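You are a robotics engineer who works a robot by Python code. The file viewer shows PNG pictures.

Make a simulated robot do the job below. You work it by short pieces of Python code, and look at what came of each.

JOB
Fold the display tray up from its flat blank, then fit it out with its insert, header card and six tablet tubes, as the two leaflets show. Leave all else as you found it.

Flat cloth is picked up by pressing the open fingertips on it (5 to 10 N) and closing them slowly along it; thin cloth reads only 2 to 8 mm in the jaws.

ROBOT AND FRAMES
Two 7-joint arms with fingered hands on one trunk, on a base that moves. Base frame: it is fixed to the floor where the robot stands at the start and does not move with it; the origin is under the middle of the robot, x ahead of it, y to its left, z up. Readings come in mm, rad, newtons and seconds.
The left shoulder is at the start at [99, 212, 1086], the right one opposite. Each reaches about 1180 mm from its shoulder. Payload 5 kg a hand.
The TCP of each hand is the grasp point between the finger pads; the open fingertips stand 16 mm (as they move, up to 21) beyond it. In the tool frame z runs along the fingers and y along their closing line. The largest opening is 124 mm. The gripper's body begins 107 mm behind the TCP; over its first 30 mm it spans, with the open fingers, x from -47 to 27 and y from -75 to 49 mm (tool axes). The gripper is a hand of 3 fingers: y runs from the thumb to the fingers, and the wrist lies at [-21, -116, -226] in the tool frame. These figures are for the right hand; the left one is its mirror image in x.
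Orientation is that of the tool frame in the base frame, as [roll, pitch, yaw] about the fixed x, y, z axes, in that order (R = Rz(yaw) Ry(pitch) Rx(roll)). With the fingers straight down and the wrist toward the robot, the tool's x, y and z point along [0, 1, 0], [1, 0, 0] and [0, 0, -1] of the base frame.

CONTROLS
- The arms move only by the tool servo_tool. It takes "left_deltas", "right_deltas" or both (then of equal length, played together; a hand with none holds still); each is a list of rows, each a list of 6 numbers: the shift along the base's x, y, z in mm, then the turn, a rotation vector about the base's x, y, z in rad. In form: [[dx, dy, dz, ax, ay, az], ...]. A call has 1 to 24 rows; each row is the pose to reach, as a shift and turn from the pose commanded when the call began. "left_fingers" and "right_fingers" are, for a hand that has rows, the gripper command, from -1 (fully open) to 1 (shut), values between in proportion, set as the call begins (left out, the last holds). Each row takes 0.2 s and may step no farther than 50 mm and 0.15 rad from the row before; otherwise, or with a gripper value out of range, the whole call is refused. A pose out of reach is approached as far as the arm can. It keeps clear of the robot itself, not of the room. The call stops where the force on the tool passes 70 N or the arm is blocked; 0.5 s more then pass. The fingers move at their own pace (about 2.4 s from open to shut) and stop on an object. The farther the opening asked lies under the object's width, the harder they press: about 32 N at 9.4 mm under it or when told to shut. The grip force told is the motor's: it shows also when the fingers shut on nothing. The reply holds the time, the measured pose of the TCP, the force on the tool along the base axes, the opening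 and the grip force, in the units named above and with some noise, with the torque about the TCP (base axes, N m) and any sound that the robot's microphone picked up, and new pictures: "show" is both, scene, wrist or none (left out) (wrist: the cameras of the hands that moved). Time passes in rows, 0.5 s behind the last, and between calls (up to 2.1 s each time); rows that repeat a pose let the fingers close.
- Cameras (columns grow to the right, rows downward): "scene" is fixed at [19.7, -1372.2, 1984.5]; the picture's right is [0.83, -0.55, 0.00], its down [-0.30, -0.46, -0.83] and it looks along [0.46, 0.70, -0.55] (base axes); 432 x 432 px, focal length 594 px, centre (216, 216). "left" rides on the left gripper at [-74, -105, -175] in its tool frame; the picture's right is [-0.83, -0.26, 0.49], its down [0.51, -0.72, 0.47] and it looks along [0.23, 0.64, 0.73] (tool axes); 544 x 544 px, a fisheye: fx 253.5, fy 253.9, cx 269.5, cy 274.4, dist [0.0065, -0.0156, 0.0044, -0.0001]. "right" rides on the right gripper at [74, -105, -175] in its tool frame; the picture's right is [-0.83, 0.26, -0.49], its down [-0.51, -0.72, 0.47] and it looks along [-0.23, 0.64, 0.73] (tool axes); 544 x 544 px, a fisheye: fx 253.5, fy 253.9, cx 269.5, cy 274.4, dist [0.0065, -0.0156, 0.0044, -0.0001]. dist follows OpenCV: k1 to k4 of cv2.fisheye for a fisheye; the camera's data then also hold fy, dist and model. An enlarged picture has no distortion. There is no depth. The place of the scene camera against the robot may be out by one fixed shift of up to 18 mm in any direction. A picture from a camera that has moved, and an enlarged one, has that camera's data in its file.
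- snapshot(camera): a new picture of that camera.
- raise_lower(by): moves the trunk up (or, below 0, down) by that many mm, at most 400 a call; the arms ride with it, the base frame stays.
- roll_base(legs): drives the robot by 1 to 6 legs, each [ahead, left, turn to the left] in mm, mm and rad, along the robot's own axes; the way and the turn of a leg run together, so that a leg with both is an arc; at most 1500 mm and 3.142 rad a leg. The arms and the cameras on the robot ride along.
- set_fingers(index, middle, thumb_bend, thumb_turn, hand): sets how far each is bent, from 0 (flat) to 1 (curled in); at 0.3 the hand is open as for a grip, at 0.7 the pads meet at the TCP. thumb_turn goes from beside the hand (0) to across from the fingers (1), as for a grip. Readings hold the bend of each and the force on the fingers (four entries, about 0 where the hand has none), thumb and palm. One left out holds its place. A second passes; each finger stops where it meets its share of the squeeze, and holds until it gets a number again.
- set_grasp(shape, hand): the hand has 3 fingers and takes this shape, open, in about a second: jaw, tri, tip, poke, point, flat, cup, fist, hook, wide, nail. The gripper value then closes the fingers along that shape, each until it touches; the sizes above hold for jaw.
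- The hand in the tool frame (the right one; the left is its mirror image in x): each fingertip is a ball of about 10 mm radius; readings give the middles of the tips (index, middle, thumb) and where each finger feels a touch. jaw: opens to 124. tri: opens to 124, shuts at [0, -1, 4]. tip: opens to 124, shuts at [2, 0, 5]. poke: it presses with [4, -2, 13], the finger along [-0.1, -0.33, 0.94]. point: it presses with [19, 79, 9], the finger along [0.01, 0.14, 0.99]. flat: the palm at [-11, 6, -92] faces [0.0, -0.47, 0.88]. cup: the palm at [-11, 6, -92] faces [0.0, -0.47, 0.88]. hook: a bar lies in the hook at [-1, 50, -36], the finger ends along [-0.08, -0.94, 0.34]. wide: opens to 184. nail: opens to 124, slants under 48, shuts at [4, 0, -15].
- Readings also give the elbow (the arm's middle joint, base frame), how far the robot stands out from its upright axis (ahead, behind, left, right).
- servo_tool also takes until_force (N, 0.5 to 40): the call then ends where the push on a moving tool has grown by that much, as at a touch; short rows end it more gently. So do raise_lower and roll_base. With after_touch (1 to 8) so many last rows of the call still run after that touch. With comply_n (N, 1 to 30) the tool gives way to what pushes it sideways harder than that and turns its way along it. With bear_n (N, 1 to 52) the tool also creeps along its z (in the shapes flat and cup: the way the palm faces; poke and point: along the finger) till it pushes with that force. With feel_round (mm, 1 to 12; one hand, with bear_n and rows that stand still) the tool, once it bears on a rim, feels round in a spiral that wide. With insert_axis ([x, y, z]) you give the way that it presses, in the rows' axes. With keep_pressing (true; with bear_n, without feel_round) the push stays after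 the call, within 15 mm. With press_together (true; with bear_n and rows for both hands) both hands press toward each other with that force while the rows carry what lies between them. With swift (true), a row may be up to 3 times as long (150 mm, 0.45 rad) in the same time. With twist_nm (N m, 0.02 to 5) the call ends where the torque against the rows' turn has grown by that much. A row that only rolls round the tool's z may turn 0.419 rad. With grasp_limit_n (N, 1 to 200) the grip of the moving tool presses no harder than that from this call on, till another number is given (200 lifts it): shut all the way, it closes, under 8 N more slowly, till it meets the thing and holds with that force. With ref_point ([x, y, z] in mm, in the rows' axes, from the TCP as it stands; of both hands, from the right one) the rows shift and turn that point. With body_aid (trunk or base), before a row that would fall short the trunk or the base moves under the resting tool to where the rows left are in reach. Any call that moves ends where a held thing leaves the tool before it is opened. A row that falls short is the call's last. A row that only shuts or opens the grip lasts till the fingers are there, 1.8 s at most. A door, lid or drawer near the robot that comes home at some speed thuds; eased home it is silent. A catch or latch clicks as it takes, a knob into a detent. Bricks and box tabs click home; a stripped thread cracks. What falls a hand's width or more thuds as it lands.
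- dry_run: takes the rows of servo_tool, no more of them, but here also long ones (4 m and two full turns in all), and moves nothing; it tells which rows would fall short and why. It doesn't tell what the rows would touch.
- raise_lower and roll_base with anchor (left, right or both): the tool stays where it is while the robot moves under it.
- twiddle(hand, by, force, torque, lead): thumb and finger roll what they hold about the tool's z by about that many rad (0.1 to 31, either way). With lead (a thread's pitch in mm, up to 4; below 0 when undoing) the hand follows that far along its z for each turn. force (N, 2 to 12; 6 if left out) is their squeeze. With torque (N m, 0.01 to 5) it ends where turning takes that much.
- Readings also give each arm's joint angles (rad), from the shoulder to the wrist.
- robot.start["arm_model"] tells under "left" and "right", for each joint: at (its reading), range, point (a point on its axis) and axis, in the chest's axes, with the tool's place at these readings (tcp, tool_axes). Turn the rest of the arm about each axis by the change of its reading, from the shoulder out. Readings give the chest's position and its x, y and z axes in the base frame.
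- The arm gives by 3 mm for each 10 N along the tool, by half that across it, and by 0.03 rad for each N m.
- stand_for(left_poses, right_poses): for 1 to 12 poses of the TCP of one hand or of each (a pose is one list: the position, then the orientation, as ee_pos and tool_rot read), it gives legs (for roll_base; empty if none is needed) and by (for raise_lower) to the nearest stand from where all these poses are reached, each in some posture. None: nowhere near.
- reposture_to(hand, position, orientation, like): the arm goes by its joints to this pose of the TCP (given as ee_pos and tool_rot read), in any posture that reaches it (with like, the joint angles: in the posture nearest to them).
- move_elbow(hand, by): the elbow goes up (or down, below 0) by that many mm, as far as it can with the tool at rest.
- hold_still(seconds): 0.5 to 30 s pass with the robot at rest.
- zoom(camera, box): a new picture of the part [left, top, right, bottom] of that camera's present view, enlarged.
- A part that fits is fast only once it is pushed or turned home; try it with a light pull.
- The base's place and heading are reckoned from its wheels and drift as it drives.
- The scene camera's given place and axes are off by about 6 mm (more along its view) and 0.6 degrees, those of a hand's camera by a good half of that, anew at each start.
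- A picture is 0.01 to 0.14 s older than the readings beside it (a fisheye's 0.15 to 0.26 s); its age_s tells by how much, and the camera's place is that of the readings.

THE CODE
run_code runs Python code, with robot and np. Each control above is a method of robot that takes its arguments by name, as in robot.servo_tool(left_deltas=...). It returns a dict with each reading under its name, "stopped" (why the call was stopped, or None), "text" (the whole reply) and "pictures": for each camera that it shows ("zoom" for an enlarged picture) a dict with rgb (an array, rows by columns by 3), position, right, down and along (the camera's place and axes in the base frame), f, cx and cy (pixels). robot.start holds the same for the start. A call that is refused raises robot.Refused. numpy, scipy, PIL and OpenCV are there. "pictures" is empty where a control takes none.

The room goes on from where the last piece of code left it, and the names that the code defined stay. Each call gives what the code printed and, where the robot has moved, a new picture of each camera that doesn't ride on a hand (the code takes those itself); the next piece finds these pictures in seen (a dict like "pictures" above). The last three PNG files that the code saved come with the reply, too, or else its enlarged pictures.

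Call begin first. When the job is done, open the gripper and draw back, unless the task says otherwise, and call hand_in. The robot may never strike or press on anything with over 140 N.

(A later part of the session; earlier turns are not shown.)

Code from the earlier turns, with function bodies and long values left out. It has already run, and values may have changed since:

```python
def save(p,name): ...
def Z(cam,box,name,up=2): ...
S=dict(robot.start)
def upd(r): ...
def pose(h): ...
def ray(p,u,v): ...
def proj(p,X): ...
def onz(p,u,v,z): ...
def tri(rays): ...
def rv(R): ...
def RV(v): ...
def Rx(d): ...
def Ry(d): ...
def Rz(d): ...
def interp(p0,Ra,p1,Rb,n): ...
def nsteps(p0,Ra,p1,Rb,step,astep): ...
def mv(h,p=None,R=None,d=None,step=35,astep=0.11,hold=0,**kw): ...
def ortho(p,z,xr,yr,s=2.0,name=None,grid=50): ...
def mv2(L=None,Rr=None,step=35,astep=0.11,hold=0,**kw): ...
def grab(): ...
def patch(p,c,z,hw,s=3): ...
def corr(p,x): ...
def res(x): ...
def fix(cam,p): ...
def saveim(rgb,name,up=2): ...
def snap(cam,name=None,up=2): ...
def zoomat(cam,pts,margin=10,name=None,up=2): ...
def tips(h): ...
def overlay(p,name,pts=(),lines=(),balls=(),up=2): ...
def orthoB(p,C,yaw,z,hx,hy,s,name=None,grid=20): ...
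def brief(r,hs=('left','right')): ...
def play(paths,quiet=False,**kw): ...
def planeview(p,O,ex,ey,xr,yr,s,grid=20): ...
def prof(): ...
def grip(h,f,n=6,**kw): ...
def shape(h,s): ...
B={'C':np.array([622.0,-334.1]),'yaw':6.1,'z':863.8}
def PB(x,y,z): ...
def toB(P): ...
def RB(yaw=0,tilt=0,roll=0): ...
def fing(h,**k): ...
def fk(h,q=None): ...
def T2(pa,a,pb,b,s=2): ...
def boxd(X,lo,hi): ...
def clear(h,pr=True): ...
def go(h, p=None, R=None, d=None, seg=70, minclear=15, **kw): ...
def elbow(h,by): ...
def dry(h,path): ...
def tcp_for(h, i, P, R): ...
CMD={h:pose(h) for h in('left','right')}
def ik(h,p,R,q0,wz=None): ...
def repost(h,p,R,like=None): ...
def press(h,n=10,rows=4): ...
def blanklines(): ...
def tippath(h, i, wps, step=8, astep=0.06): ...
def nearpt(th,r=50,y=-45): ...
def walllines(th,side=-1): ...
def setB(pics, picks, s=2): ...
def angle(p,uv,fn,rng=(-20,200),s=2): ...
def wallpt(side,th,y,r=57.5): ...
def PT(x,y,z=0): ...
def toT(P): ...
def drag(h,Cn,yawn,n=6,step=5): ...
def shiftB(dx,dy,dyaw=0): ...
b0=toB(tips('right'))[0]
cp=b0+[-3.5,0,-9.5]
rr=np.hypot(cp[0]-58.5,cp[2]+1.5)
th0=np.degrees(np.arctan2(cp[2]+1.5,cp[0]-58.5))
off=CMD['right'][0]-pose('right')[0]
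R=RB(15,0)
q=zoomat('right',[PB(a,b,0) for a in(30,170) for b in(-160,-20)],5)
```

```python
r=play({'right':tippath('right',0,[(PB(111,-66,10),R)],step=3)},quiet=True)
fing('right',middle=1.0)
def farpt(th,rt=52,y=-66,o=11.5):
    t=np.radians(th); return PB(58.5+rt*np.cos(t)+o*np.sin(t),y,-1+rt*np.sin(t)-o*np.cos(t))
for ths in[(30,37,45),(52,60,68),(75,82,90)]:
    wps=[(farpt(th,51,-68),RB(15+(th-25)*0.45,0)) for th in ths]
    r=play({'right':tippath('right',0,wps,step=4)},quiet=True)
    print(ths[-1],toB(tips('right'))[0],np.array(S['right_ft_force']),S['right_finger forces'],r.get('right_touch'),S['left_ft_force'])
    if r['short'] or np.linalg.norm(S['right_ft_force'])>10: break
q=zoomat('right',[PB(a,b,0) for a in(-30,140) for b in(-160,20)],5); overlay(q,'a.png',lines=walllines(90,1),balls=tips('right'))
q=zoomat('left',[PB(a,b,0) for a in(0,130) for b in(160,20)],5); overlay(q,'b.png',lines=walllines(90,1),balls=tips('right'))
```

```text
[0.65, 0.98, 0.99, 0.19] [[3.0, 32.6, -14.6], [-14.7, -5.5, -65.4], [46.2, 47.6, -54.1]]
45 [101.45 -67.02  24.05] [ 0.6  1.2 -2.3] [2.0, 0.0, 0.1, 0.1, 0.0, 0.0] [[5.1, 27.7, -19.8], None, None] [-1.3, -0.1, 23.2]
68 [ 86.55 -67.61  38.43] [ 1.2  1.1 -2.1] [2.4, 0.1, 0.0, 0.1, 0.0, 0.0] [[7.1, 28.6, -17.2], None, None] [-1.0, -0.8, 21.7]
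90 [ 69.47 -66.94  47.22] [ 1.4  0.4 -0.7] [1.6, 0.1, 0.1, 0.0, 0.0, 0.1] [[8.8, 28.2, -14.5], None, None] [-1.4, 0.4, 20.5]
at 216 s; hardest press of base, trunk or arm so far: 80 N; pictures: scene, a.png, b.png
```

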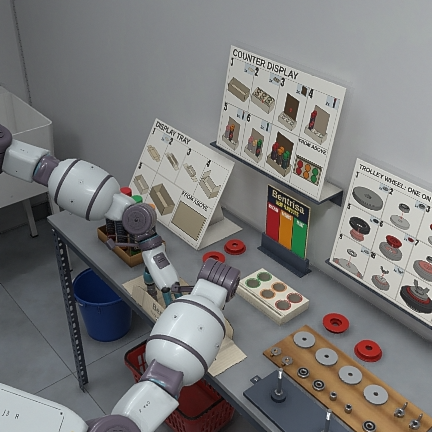

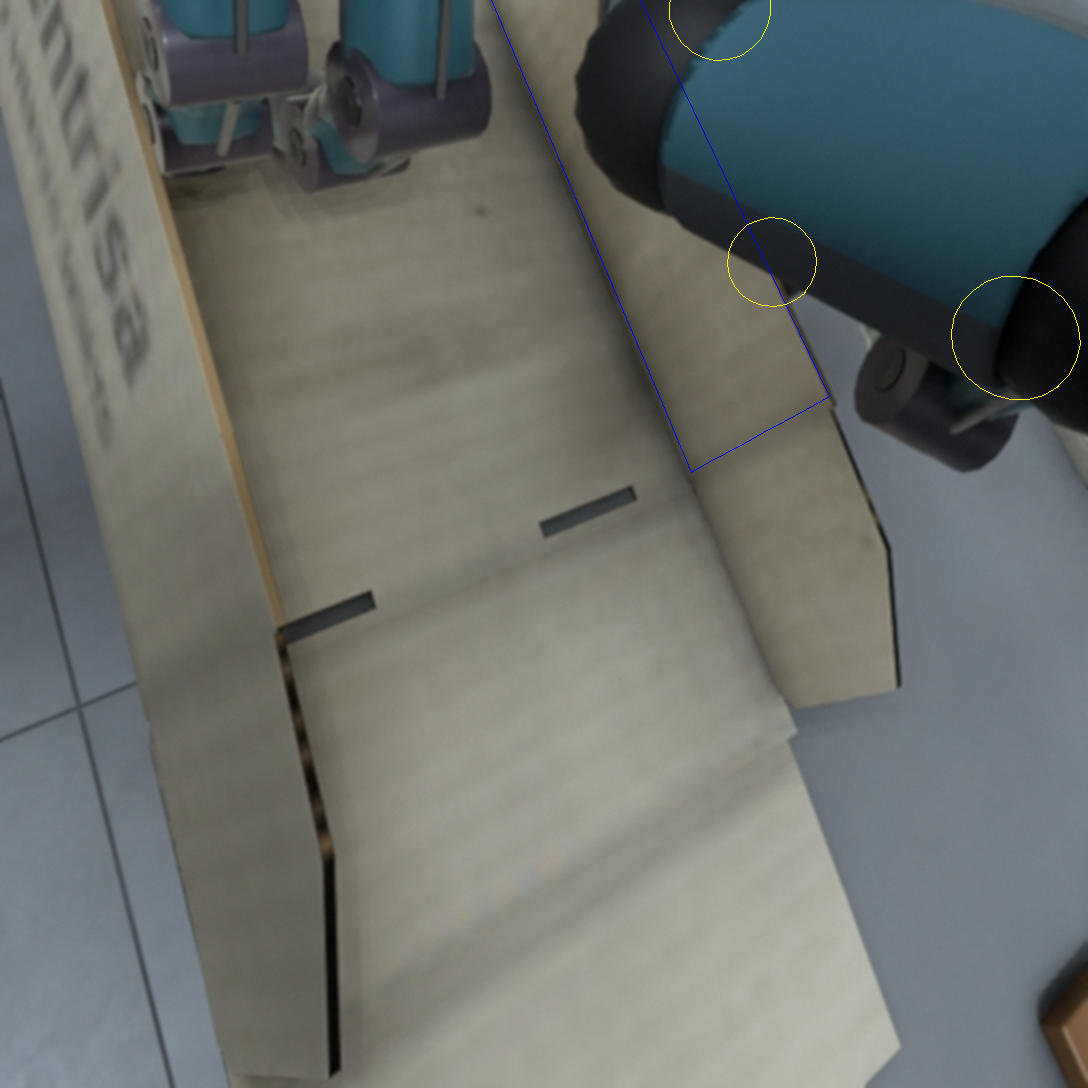

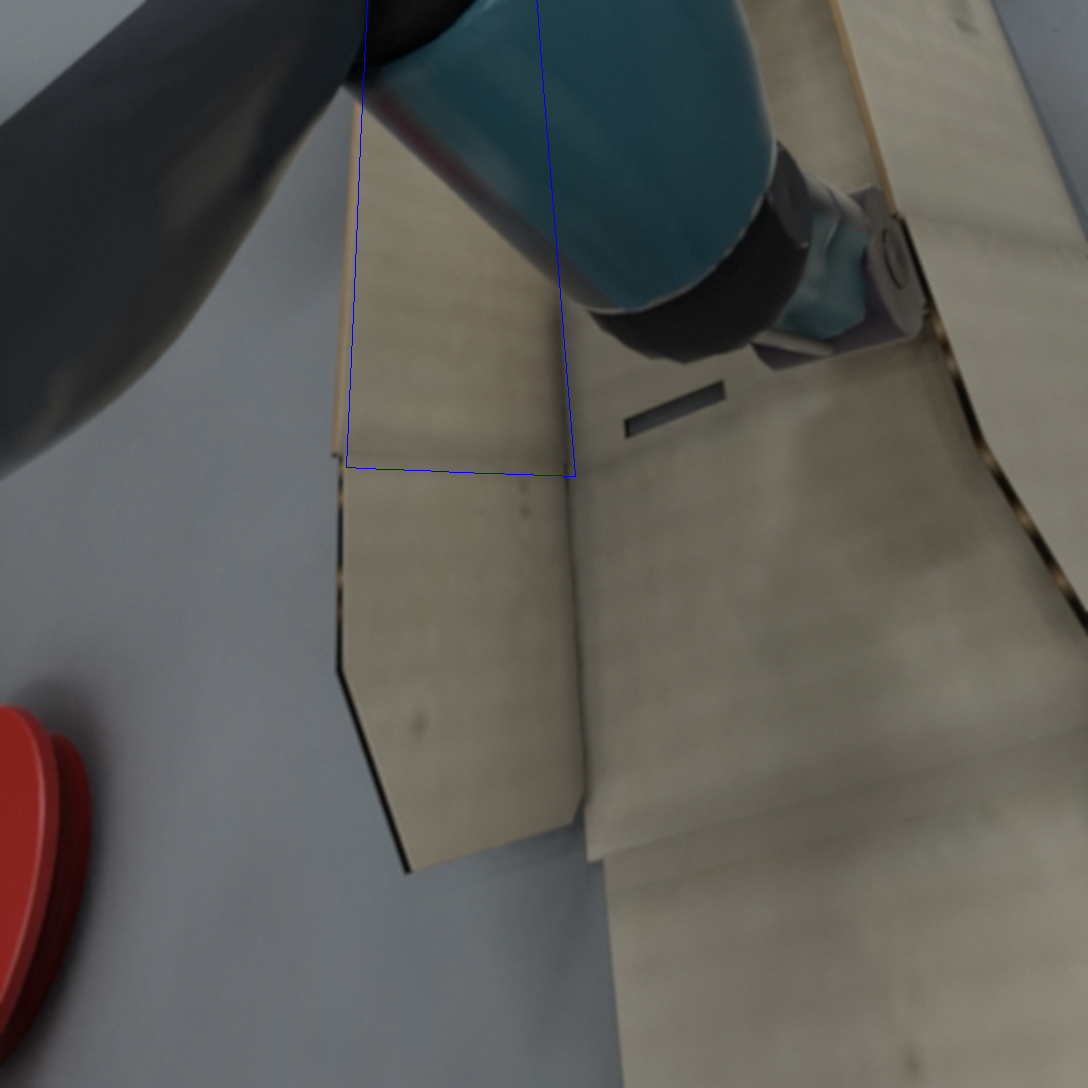

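```python
for ths in[(97,104,110),(116,122,129)]:
    wps=[(farpt(th,47,-70),RB(45+(th-90)*0.4,0)) for th in ths]
    r=play({'right':tippath('right',0,wps,step=4)},quiet=True)
    print(ths[-1],toB(tips('right'))[0],np.array(S['right_ft_force']),S['right_finger forces'],r.get('right_touch'),S['left_ft_force'])
    if r['short'] or np.linalg.norm(S['right_ft_force'])>10: break
upd(robot.hold_still(seconds=5))
q1=zoomat('left',[PB(a,b,0) for a in(0,130) for b in(160,20)],5); overlay(q1,'a.png',lines=walllines(125,1),balls=tips('right'))
r=play({'right':tippath('right',0,[(farpt(110,48,-70),RB(55,0)),(farpt(90,48,-70),RB(50,0)),(farpt(65,48,-70),RB(50,0))],step=8)})
q=zoomat('left',[PB(a,b,0) for a in(0,130) for b in(160,20)],5); overlay(q,'b.png',lines=walllines(90,1),balls=tips('right'))
q2=zoomat('right',[PB(a,b,0) for a in(-30,140) for b in(-160,20)],5); overlay(q2,'c.png',lines=walllines(90,1),balls=tips('right'))
```

```text
110 [ 54.18 -68.42  44.09] [3.1 0.  0. ] [2.6, 0.0, 0.0, 0.0, 0.0, 0.1] [[7.6, 29.2, -4.0], None, None] [-1.3, 0.0, 22.0]
129 [ 37.05 -68.57  40.56] [2.4 1.2 1.4] [3.0, 0.0, 0.1, 0.0, 0.0, 0.0] [[7.6, 28.8, -3.9], None, None] [-0.5, 0.4, 21.1]
R p [ 662.6 -415.8  884.3] F [ 0.3 -0.3  0.6] w 45.7 ff [0.0, 0.1, 0.1, 0.1, 0.1, 0.0] err [-1.3  0.7 -1.6] 0.7
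  > left_still pressing with: 22
  > left_touch: [[-12.8, 42.8, 16.6], [11.3, 38.2, 15.7], [-5.0, -48.1, 16.2]]
at 227 s; hardest press of base, trunk or arm so far: 80 N; pictures: scene, a.png, b.png, c.png
```

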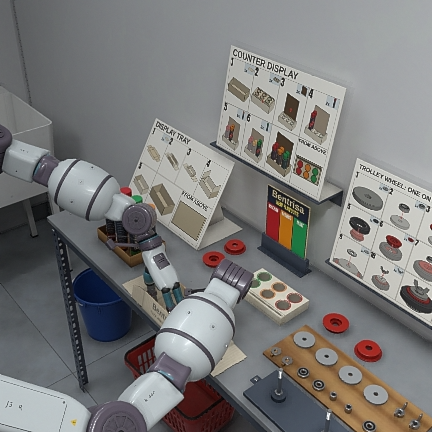

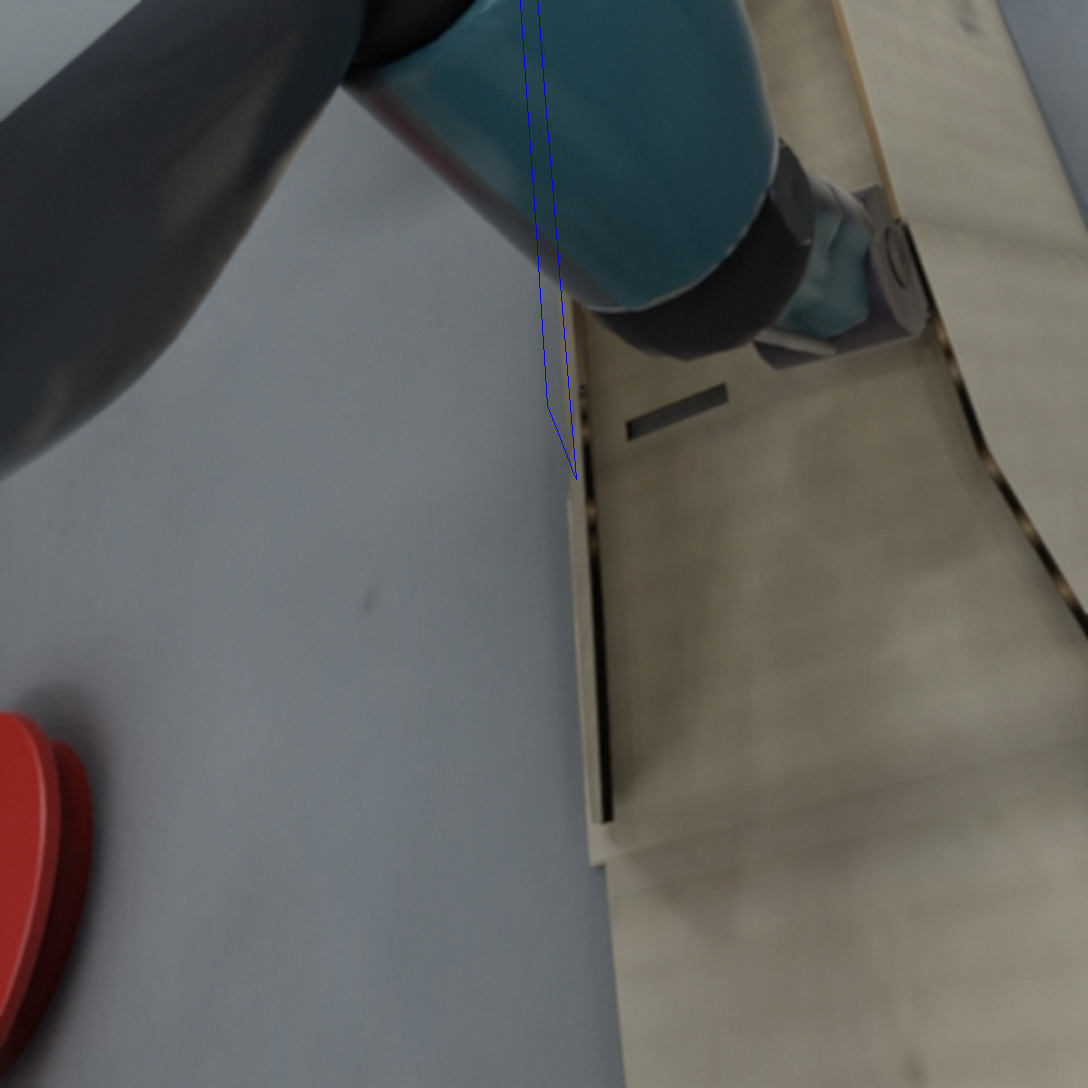

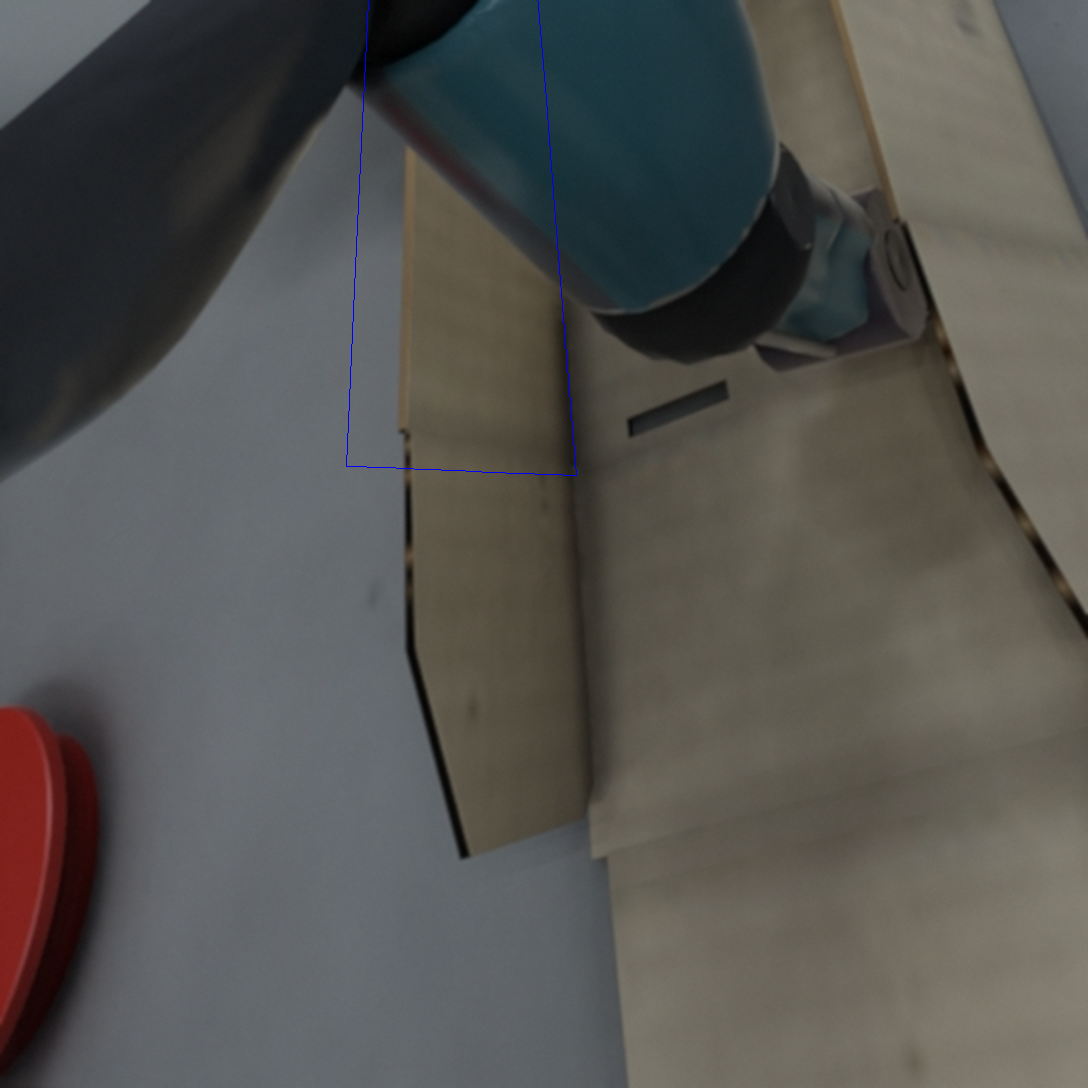

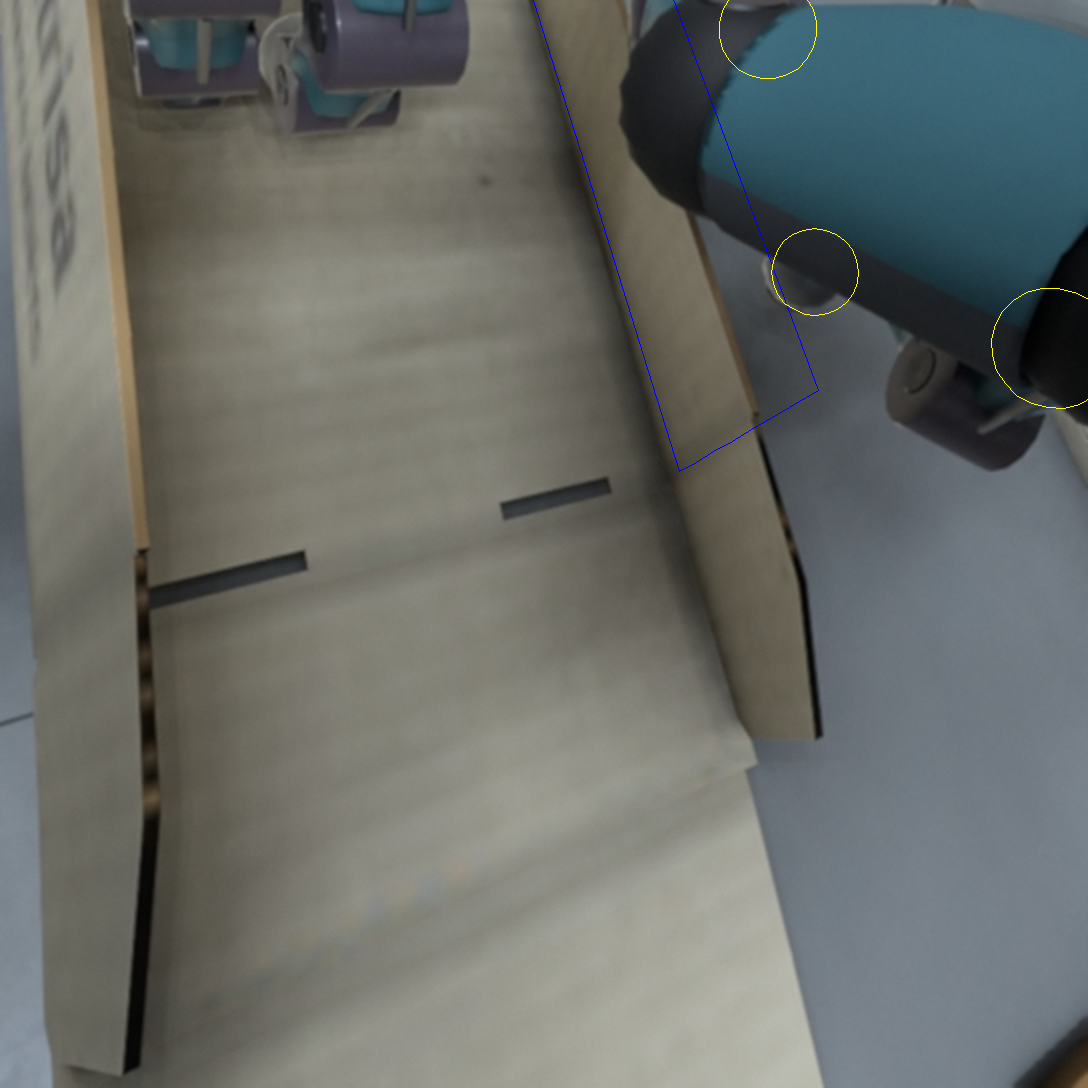

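```python
setB([q,q2],[(0,(678,409),(31.2,96.7,0)),(1,(555,498),(31.2,-96.7,0)),(1,(305,560),(-19,-96.7,0))])
print(angle(q,(403,430),lambda t:wallpt(1,t,98)),angle(q2,(756,412),lambda t:wallpt(1,t,-98)),angle(q2,(141,549),lambda t:wallpt(-1,t,-98)),angle(q,(902,222),lambda t:wallpt(-1,t,98)))
r=play({'right':tippath('right',0,[(PB(100,-80,100),RB(50,0)),(PB(60,-130,120),RB(60,0))],step=15)})
shape('right','poke'); upd(robot.hold_still(seconds=2)); print(S['right_bend'],S['right_fingertips'])
r=play({'right':tippath('right',0,[(PB(15,-72,100),RB(70,0))],step=15)})
q2=zoomat('right',[PB(a,b,0) for a in(-80,100) for b in(-160,20)],5); overlay(q2,'c.png',lines=walllines(102,1)+walllines(105,-1),balls=tips('right'))
```

```text
B {'C': array([ 583.08, -328.25]), 'yaw': np.float64(4.566867415815601), 'z': 863.8} res [-0. -3.  2. -2. -2. -2.]
(np.float64(101.5), np.float64(11.5)) (np.float64(101.0), np.float64(6.1)) (np.float64(102.0), np.float64(12.1)) (np.float64(103.0), np.float64(12.2))
R p [ 641.7 -481.8  966.9] F [ 0.2 -0.3 -0.9] w 45.7 ff [0.0, 0.0, 0.0, 0.0, 0.0, 0.1] err [-0.5  1.7 -1.4] 0.4
  > left_still pressing with: 22
  > left_touch: [[-14.2, 44.3, 15.7], [10.6, 38.3, 16.6], [-4.7, -47.9, 16.8]]
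[0.6, 0.93, 0.0, 0.11] [[1.9, 15.1, 8.2], [-13.2, -4.3, -56.8], [51.3, 44.2, -36.3]]
R p [ 600.3 -411.4  969.5] F [-0.5  0.8 -0.7] w 0.0 ff [0.0, 0.0, 0.0, 0.1, 0.0, 0.0] err [-1.3  2.5 -2.5] 0.7
  > left_still pressing with: 22
  > left_touch: [[-13.7, 43.5, 16.5], [10.6, 39.5, 15.8], [-6.6, -46.5, 16.0]]
at 235 s; hardest press of base, trunk or arm so far: 80 N; pictures: scene, c.png
```

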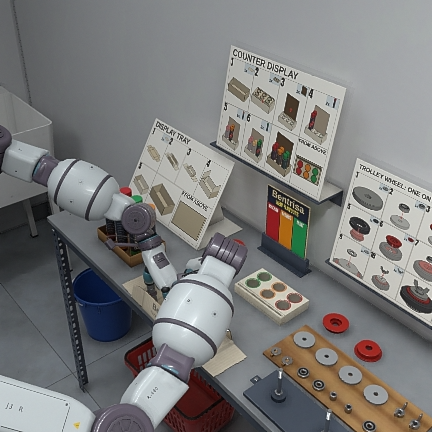

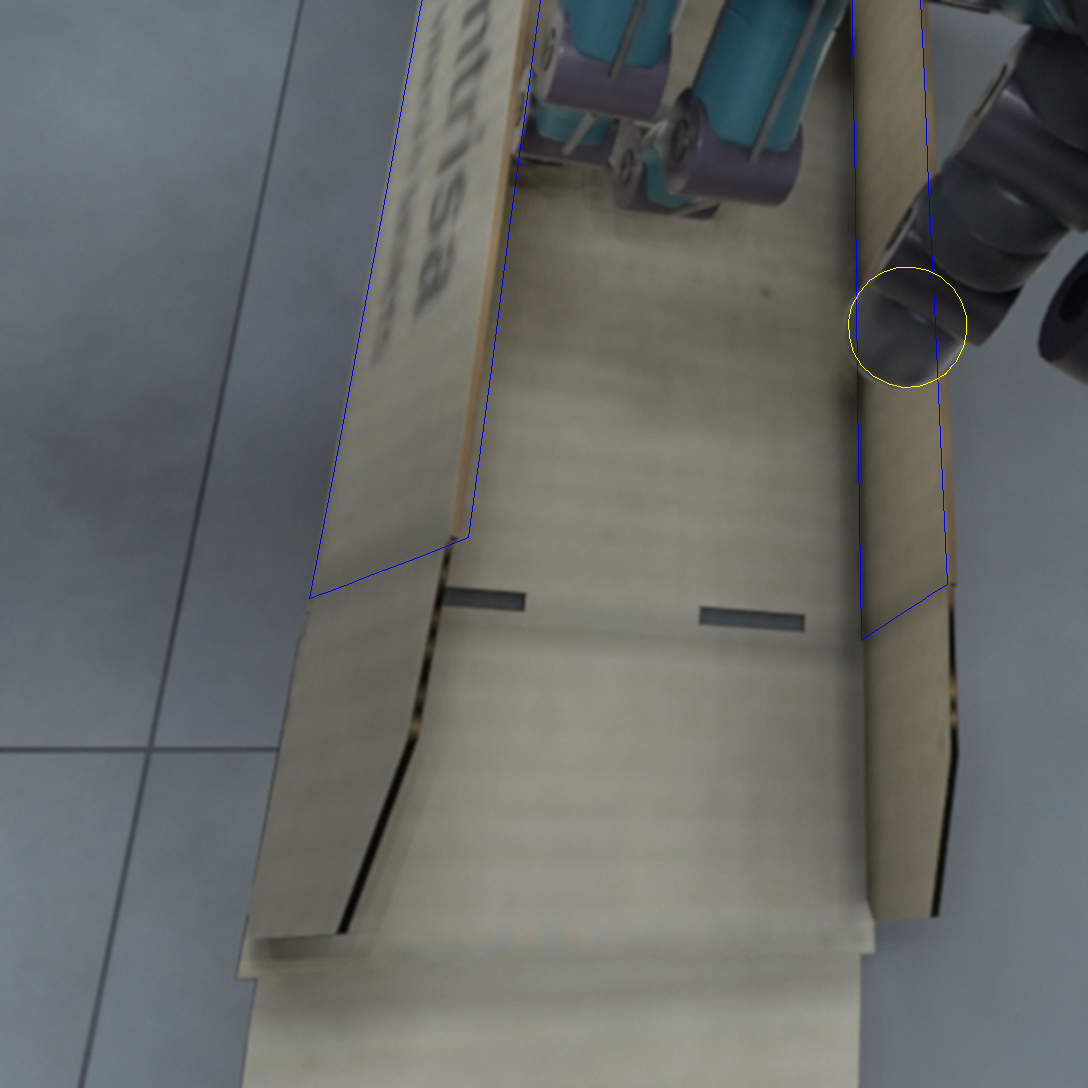

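```python
print(S['right_fingertips'])
def sidept(side,th,rt=46,y=-72,o=11.5):
    t=np.radians(th); return PB(side*(58.5+rt*np.cos(t)+o*np.sin(t)),y,-1+rt*np.sin(t)-o*np.cos(t))
R=RB(75,0)
def tp(h,i,pts,R=None,step=6,**kw):
    R=CMD[h][1] if R is None else R
    r=play({h:tippath(h,i,[(P,R) for P in pts],step=step)},quiet=True,**kw)
    print(h[0],toB(tips(h))[i].round(1),'F',np.array(S[h+'_ft_force']),S[h+'_finger forces'],r.get(h+'_touch')); return r
tp('right',0,[PB(15,-72,46),sidept(1,100,o=-11.5)],R)
tp('right',0,[sidept(1,t,o=-11.5) for t in(90,80,68)],R,step=4)
upd(robot.hold_still(seconds=4))
q1=zoomat('right',[PB(a,b,0) for a in(-80,100) for b in(-160,20)],5); overlay(q1,'a.png',lines=walllines(68,1),balls=tips('right'))
tp('right',0,[sidept(1,t,o=-11.5) for t in(85,100)]+[PB(5,-72,46)],R)
q2=zoomat('right',[PB(a,b,0) for a in(-80,100) for b in(-160,20)],5); overlay(q2,'b.png',lines=walllines(90,1)+walllines(103,-1),balls=tips('right'))
```

```text
[[1.6, 15.4, 6.6], [-13.2, -4.3, -56.8], [51.3, 44.2, -36.3]]
r [ 37.8 -71.8  40.2] F [-0.4 -1.5  0.4] [0.1, 0.0, 0.0, 0.0, 0.1, 0.1] [None, None, [52.6, 52.8, -31.5]]
r [ 59.4 -79.9  46.7] F [-1.1  0.3 -0.1] [0.4, 0.0, 0.1, 0.0, 0.1, 0.0] [[-3.9, 7.1, 14.2], None, None]
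r [  6.5 -67.   41.8] F [ 0.  -0.8  1.2] [0.0, 0.0, 0.0, 0.0, 0.0, 0.1] [None, None, [52.7, 52.8, -31.7]]
at 248 s; hardest press of base, trunk or arm so far: 80 N; pictures: scene, a.png, b.png
```

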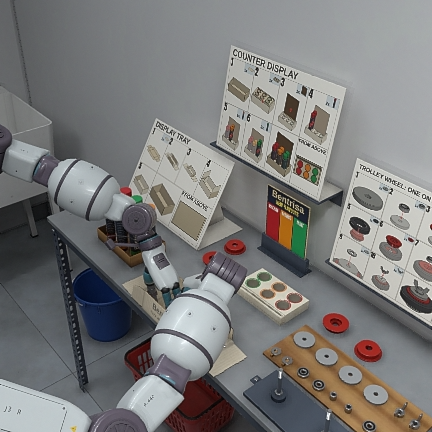

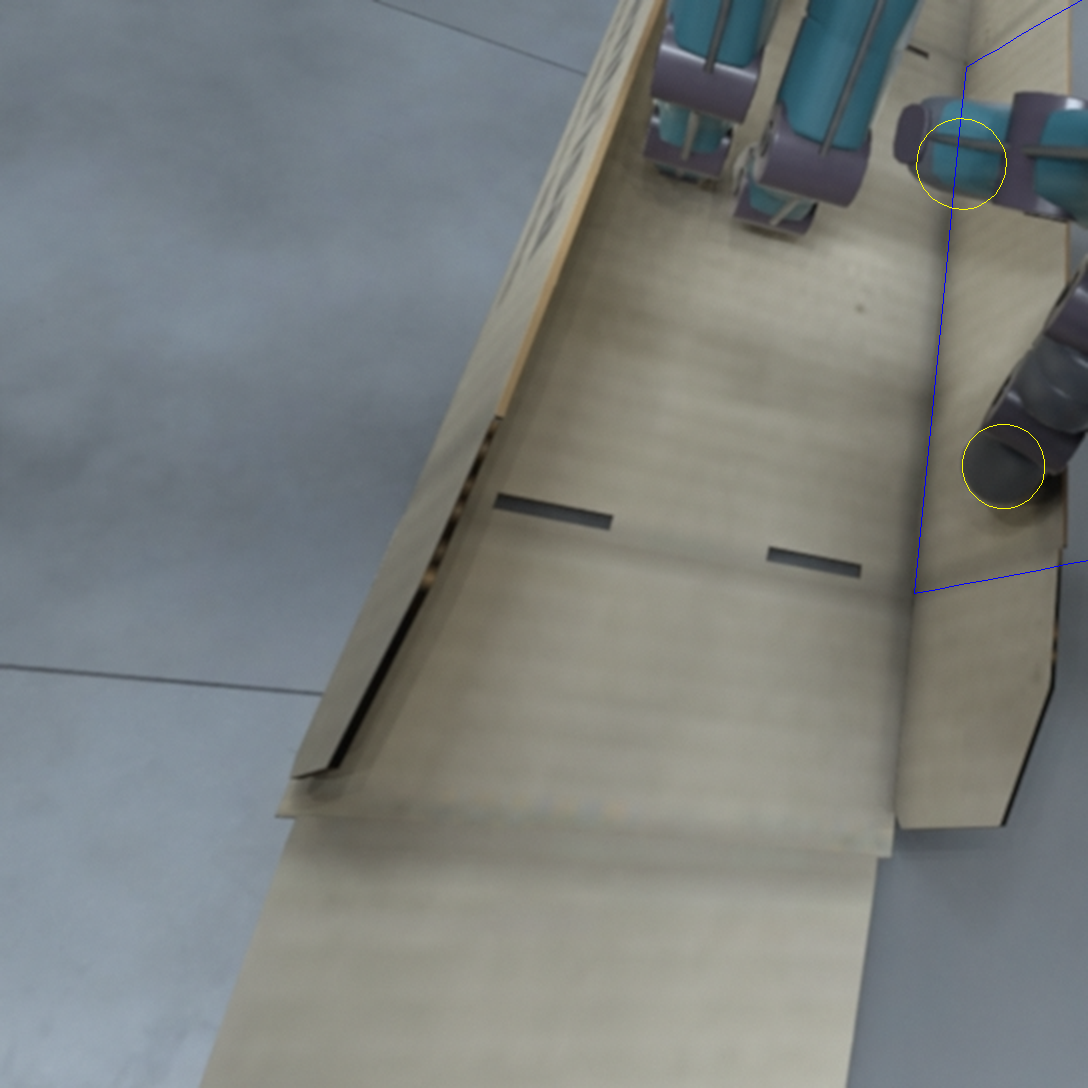

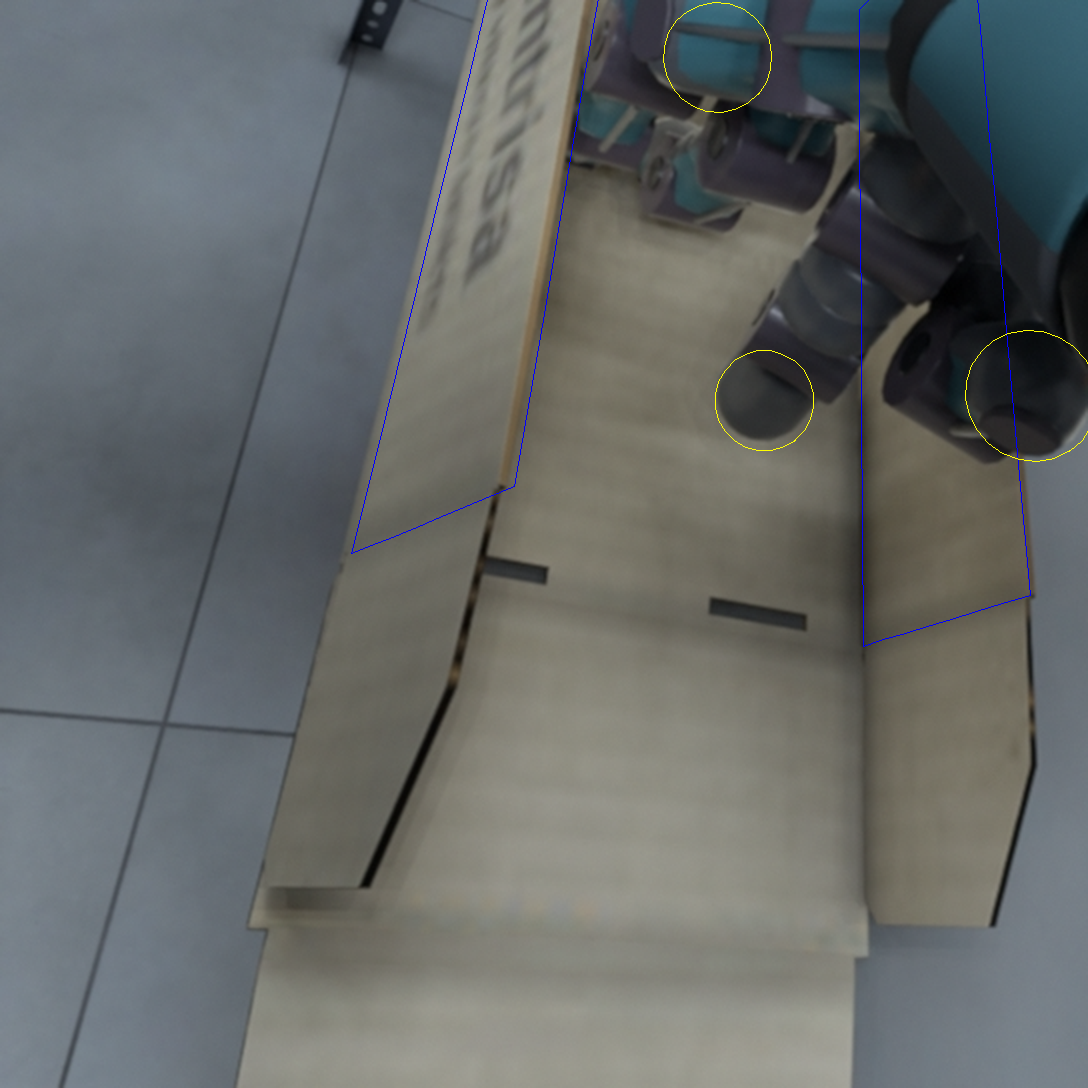

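```python
print(S['right_fingertips'],pose('right')[0]-CMD['right'][0], np.degrees(rv(pose('right')[1]@CMD['right'][1].T)))
R=RB(80,0)
tp('right',0,[PB(0,-86,47),sidept(-1,103,y=-86,o=-11.5)],R)
tp('right',0,[sidept(-1,t,y=-86,o=-11.5) for t in(92,84,77)],R,step=4)
upd(robot.hold_still(seconds=3))
q1=zoomat('right',[PB(a,b,0) for a in(-80,100) for b in(-160,20)],5); overlay(q1,'a.png',lines=walllines(77,-1),balls=tips('right'))
tp('right',0,[sidept(-1,t,y=-86,o=-11.5) for t in(90,100)]+[PB(-10,-90,47),PB(-10,-130,100)],R)
q2=zoomat('right',[PB(a,b,0) for a in(-80,100) for b in(-160,20)],5); overlay(q2,'b.png',lines=walllines(90,1)+walllines(90,-1),balls=tips('right'))
```

```text
[[3.5, 11.4, 6.8], [-13.2, -4.3, -56.8], [49.5, 43.8, -35.3]] [-0.87 -0.16 -2.1 ] [-0.56 -0.01 -0.09]
r [-37.3 -86.4  38.4] F [-0.3 -0.4  0. ] [0.4, 0.0, 0.0, 0.1, 0.0, 0.1] None
r [-61.6 -91.1  47.3] F [0.7 0.9 0.2] [1.0, 0.1, 0.0, 0.0, 0.1, 0.0] [[12.2, 3.4, 7.5], None, None]
r [  -6.5 -115.6   91. ] F [-0.5  1.   0.1] [0.0, 0.0, 0.0, 0.0, 0.0, 0.0] None
at 261 s; hardest press of base, trunk or arm so far: 80 N; pictures: scene, a.png, b.png
```

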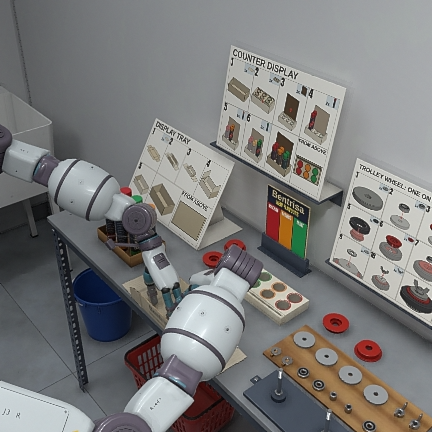

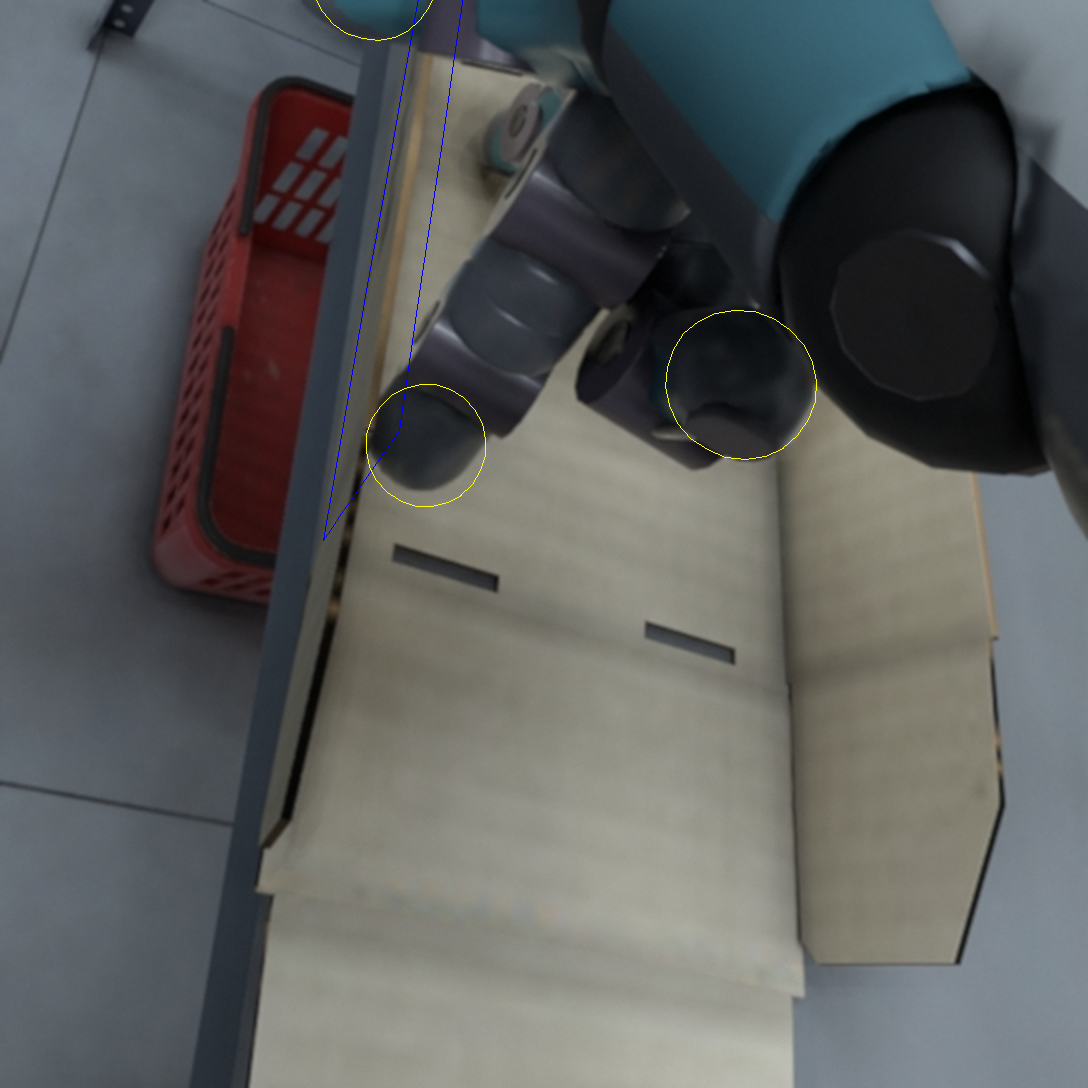

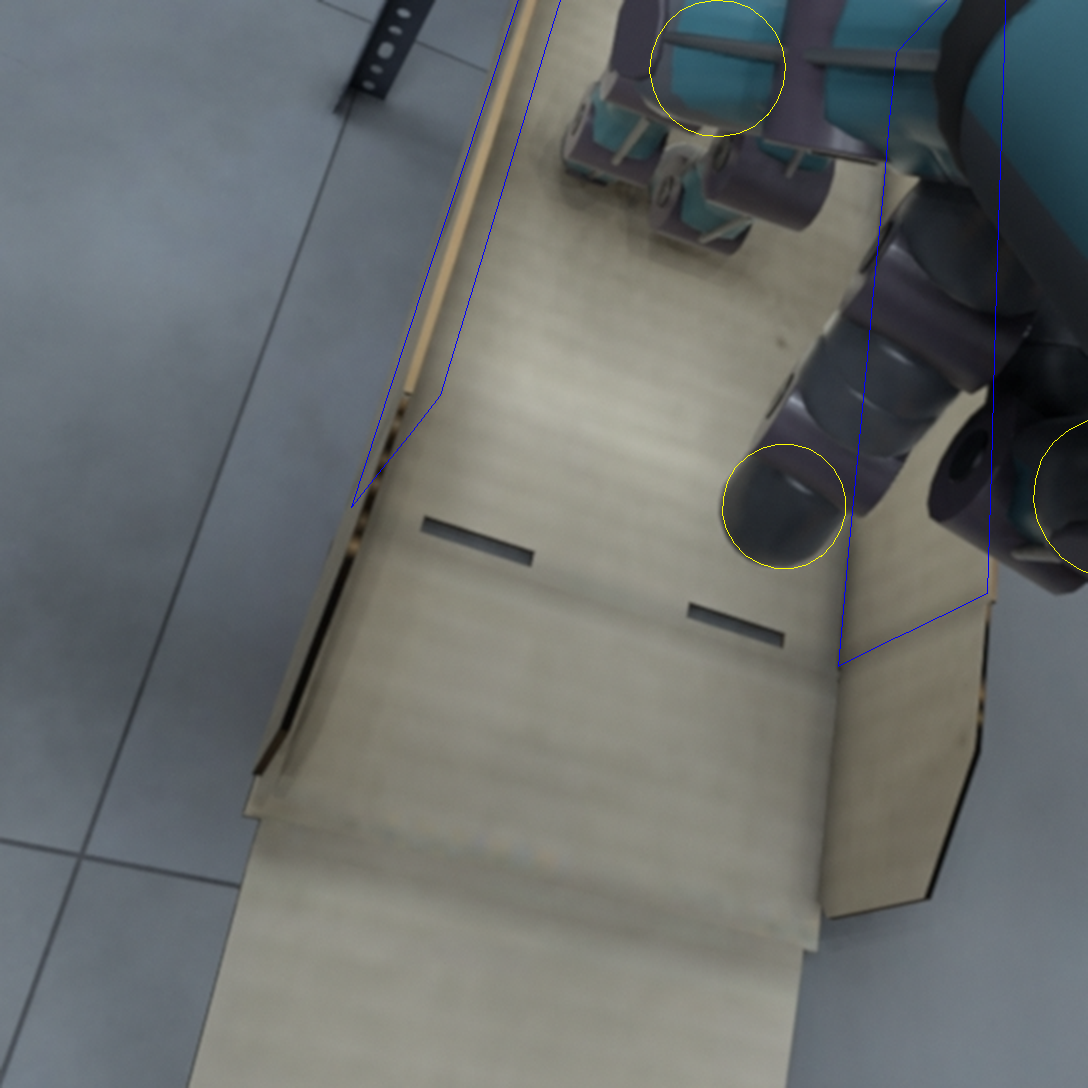

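```python
print(S['right_fingertips'],S['right_bend'],pose('right')[0]-CMD['right'][0], np.degrees(rv(pose('right')[1]@CMD['right'][1].T)))
r=go('right',PB(0,-175,130),RB(30,0))
shape('right','tip'); 
TIPT={}
for f in(-1,-0.5,0,0.3,0.6,0.8):
    grip('right',f,n=7,quiet=True); TIPT[f]=np.array(S['right_fingertips']); print(f,S['right_fingertips'],S['right_gripper_width'])
grip('right',-1,n=10,quiet=True)
q=zoomat('left',tips('right'),40); overlay(q,'a.png',balls=tips('right'))
```

```text
[[3.2, 11.7, 7.2], [-13.2, -4.3, -56.8], [50.9, 44.5, -35.4]] [0.64, 0.93, 0.0, 0.1] [-0.7   0.51 -2.7 ] [-0.32 -0.03 -0.1 ]
R p [ 594.9 -502.6  990.8] F [0.1 0.  0.8] w 0.0 ff [0.1, 0.1, 0.0, 0.1, 0.0, 0.0] err [-2.1  0.1 -3. ] 0.7
  > left_still pressing with: 22
  > left_touch: [[-13.1, 41.1, 15.4], [8.8, 37.9, 16.0], [-5.6, -46.2, 16.1]]
right clear axles 175 elbow [163.2, -805.6, 1073.7] q [ 1.06  0.66 -0.65  1.7   0.96 -1.31  0.03]
-1 [[-0.2, 70.5, 3.3], [-13.2, -4.3, -56.8], [-0.4, -72.0, 2.6]] 119.2
-0.5 [[0.5, 56.0, 4.1], [-13.2, -4.3, -56.8], [0.0, -58.8, 3.6]] 95.0
0 [[-0.3, 39.7, 4.9], [-13.2, -4.3, -56.8], [-0.5, -41.0, 4.4]] 59.7
0.3 [[0.8, 30.9, 4.8], [-13.2, -4.3, -56.8], [0.5, -33.1, 3.4]] 43.2
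0.6 [[1.4, 21.4, 4.7], [-13.2, -4.3, -56.8], [-0.3, -22.9, 3.0]] 26.3
0.8 [[2.3, 16.0, 5.5], [-13.2, -4.3, -56.8], [0.7, -17.6, 3.9]] 12.0
at 286 s; hardest press of base, trunk or arm so far: 80 N; pictures: scene, a.png
```

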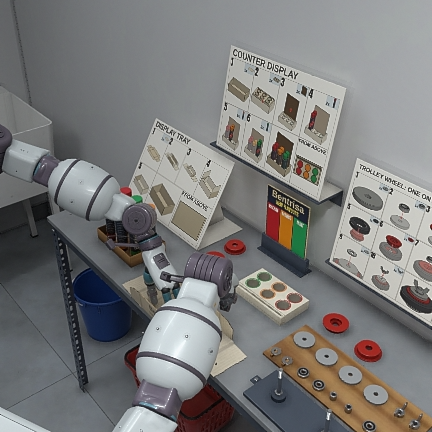

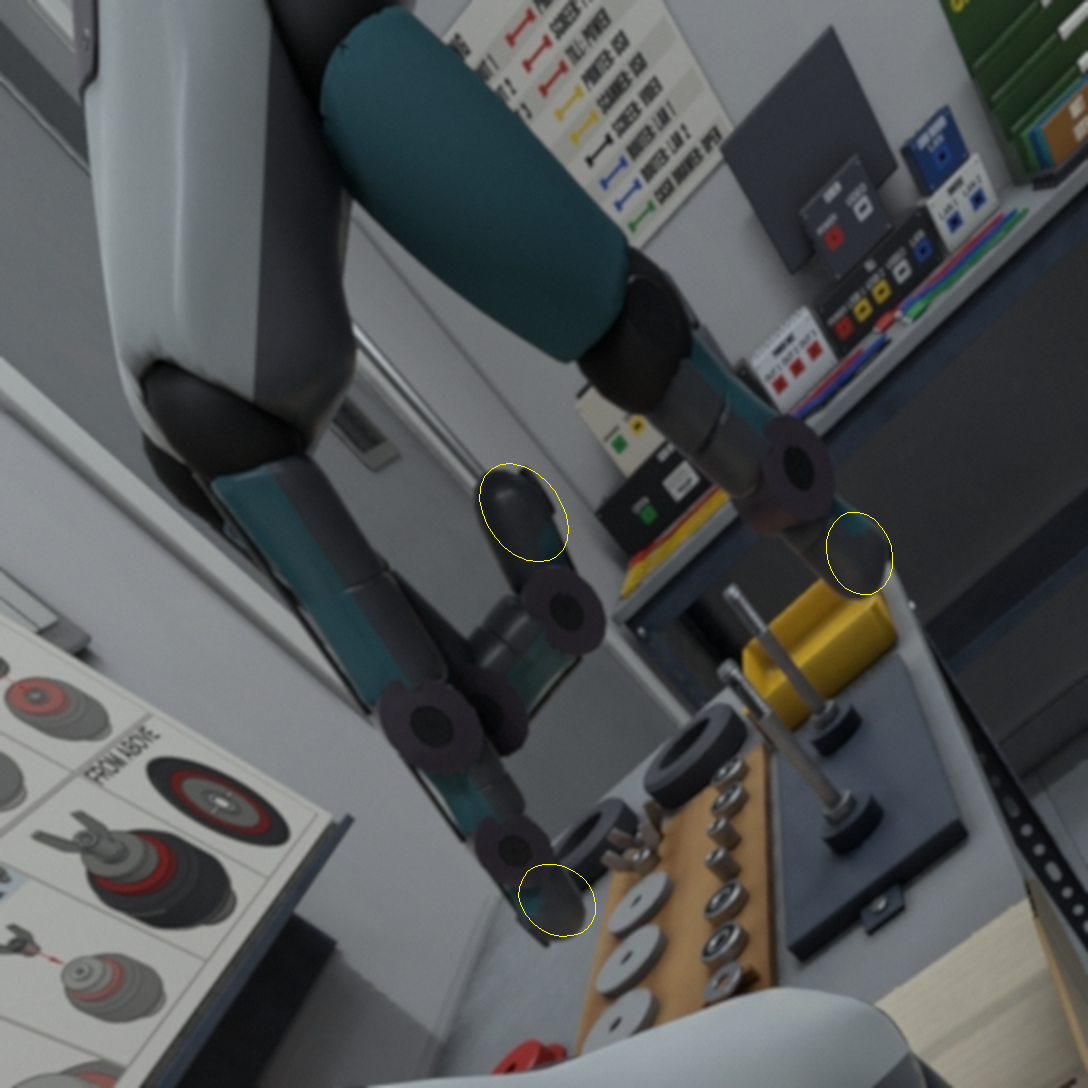

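```python
def sync(*hs):
    upd(robot.hold_still(seconds=0.5))
    for h in hs: CMD[h]=pose(h)
sync('right')
Ra=RB(-15,0)
r=go('right',tcp_for('right',2,PB(-83,-140,90),Ra),Ra)
tp('right',2,[PB(-83,-140,33)],Ra,step=10); print(toB(tips('right')))
tp('right',2,[PB(-63,-140,33)],Ra,step=5)
tp('right',2,[PB(-63,-139,33)],RB(0,0))
print(toB(tips('right')))
q2=zoomat('right',[PB(a,b,0) for a in(-80,100) for b in(-170,-20)],5); overlay(q2,'b.png',lines=walllines(90,1)+walllines(90,-1),balls=tips('right'))
```

```text
R p [ 583.6 -486.4  957. ] F [-0.4  1.1  0. ] w 117.5 ff [0.0, 0.0, 0.1, 0.1, 0.1, 0.0] err [1.3 1.4 1.1] 0.3
  > left_still pressing with: 22
  > left_touch: [[-14.1, 40.7, 16.4], [9.8, 37.9, 16.0], [-5.2, -45.6, 16.8]]
right clear axles 198 elbow [156.1, -759.6, 1023.2] q [ 0.96  0.54 -0.67  1.83  0.36 -1.58  0.85]
r [ -81.8 -139.8   33.1] F [ 0.4  0.1 -0.8] [0.0, 0.0, 0.0, 0.0, 0.0, 0.2] None
[[  55.18 -176.68   33.59]
 [ -20.16 -170.37   92.32]
 [ -81.84 -139.78   33.1 ]]
r [ -62.3 -139.5   33.1] F [ 0.3 -0.1 -1. ] [0.0, 0.1, 0.0, 0.1, 0.3, 0.0] None
r [ -62.9 -138.5   33.8] F [ 0.3  0.9 -0.1] [0.1, 0.0, 0.0, 0.0, 0.4, 0.0] None
[[  78.99 -139.23   34.12]
 [   4.6  -152.06   92.99]
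 [ -62.9  -138.52   33.77]]
at 298 s; hardest press of base, trunk or arm so far: 80 N; pictures: scene, b.png
```

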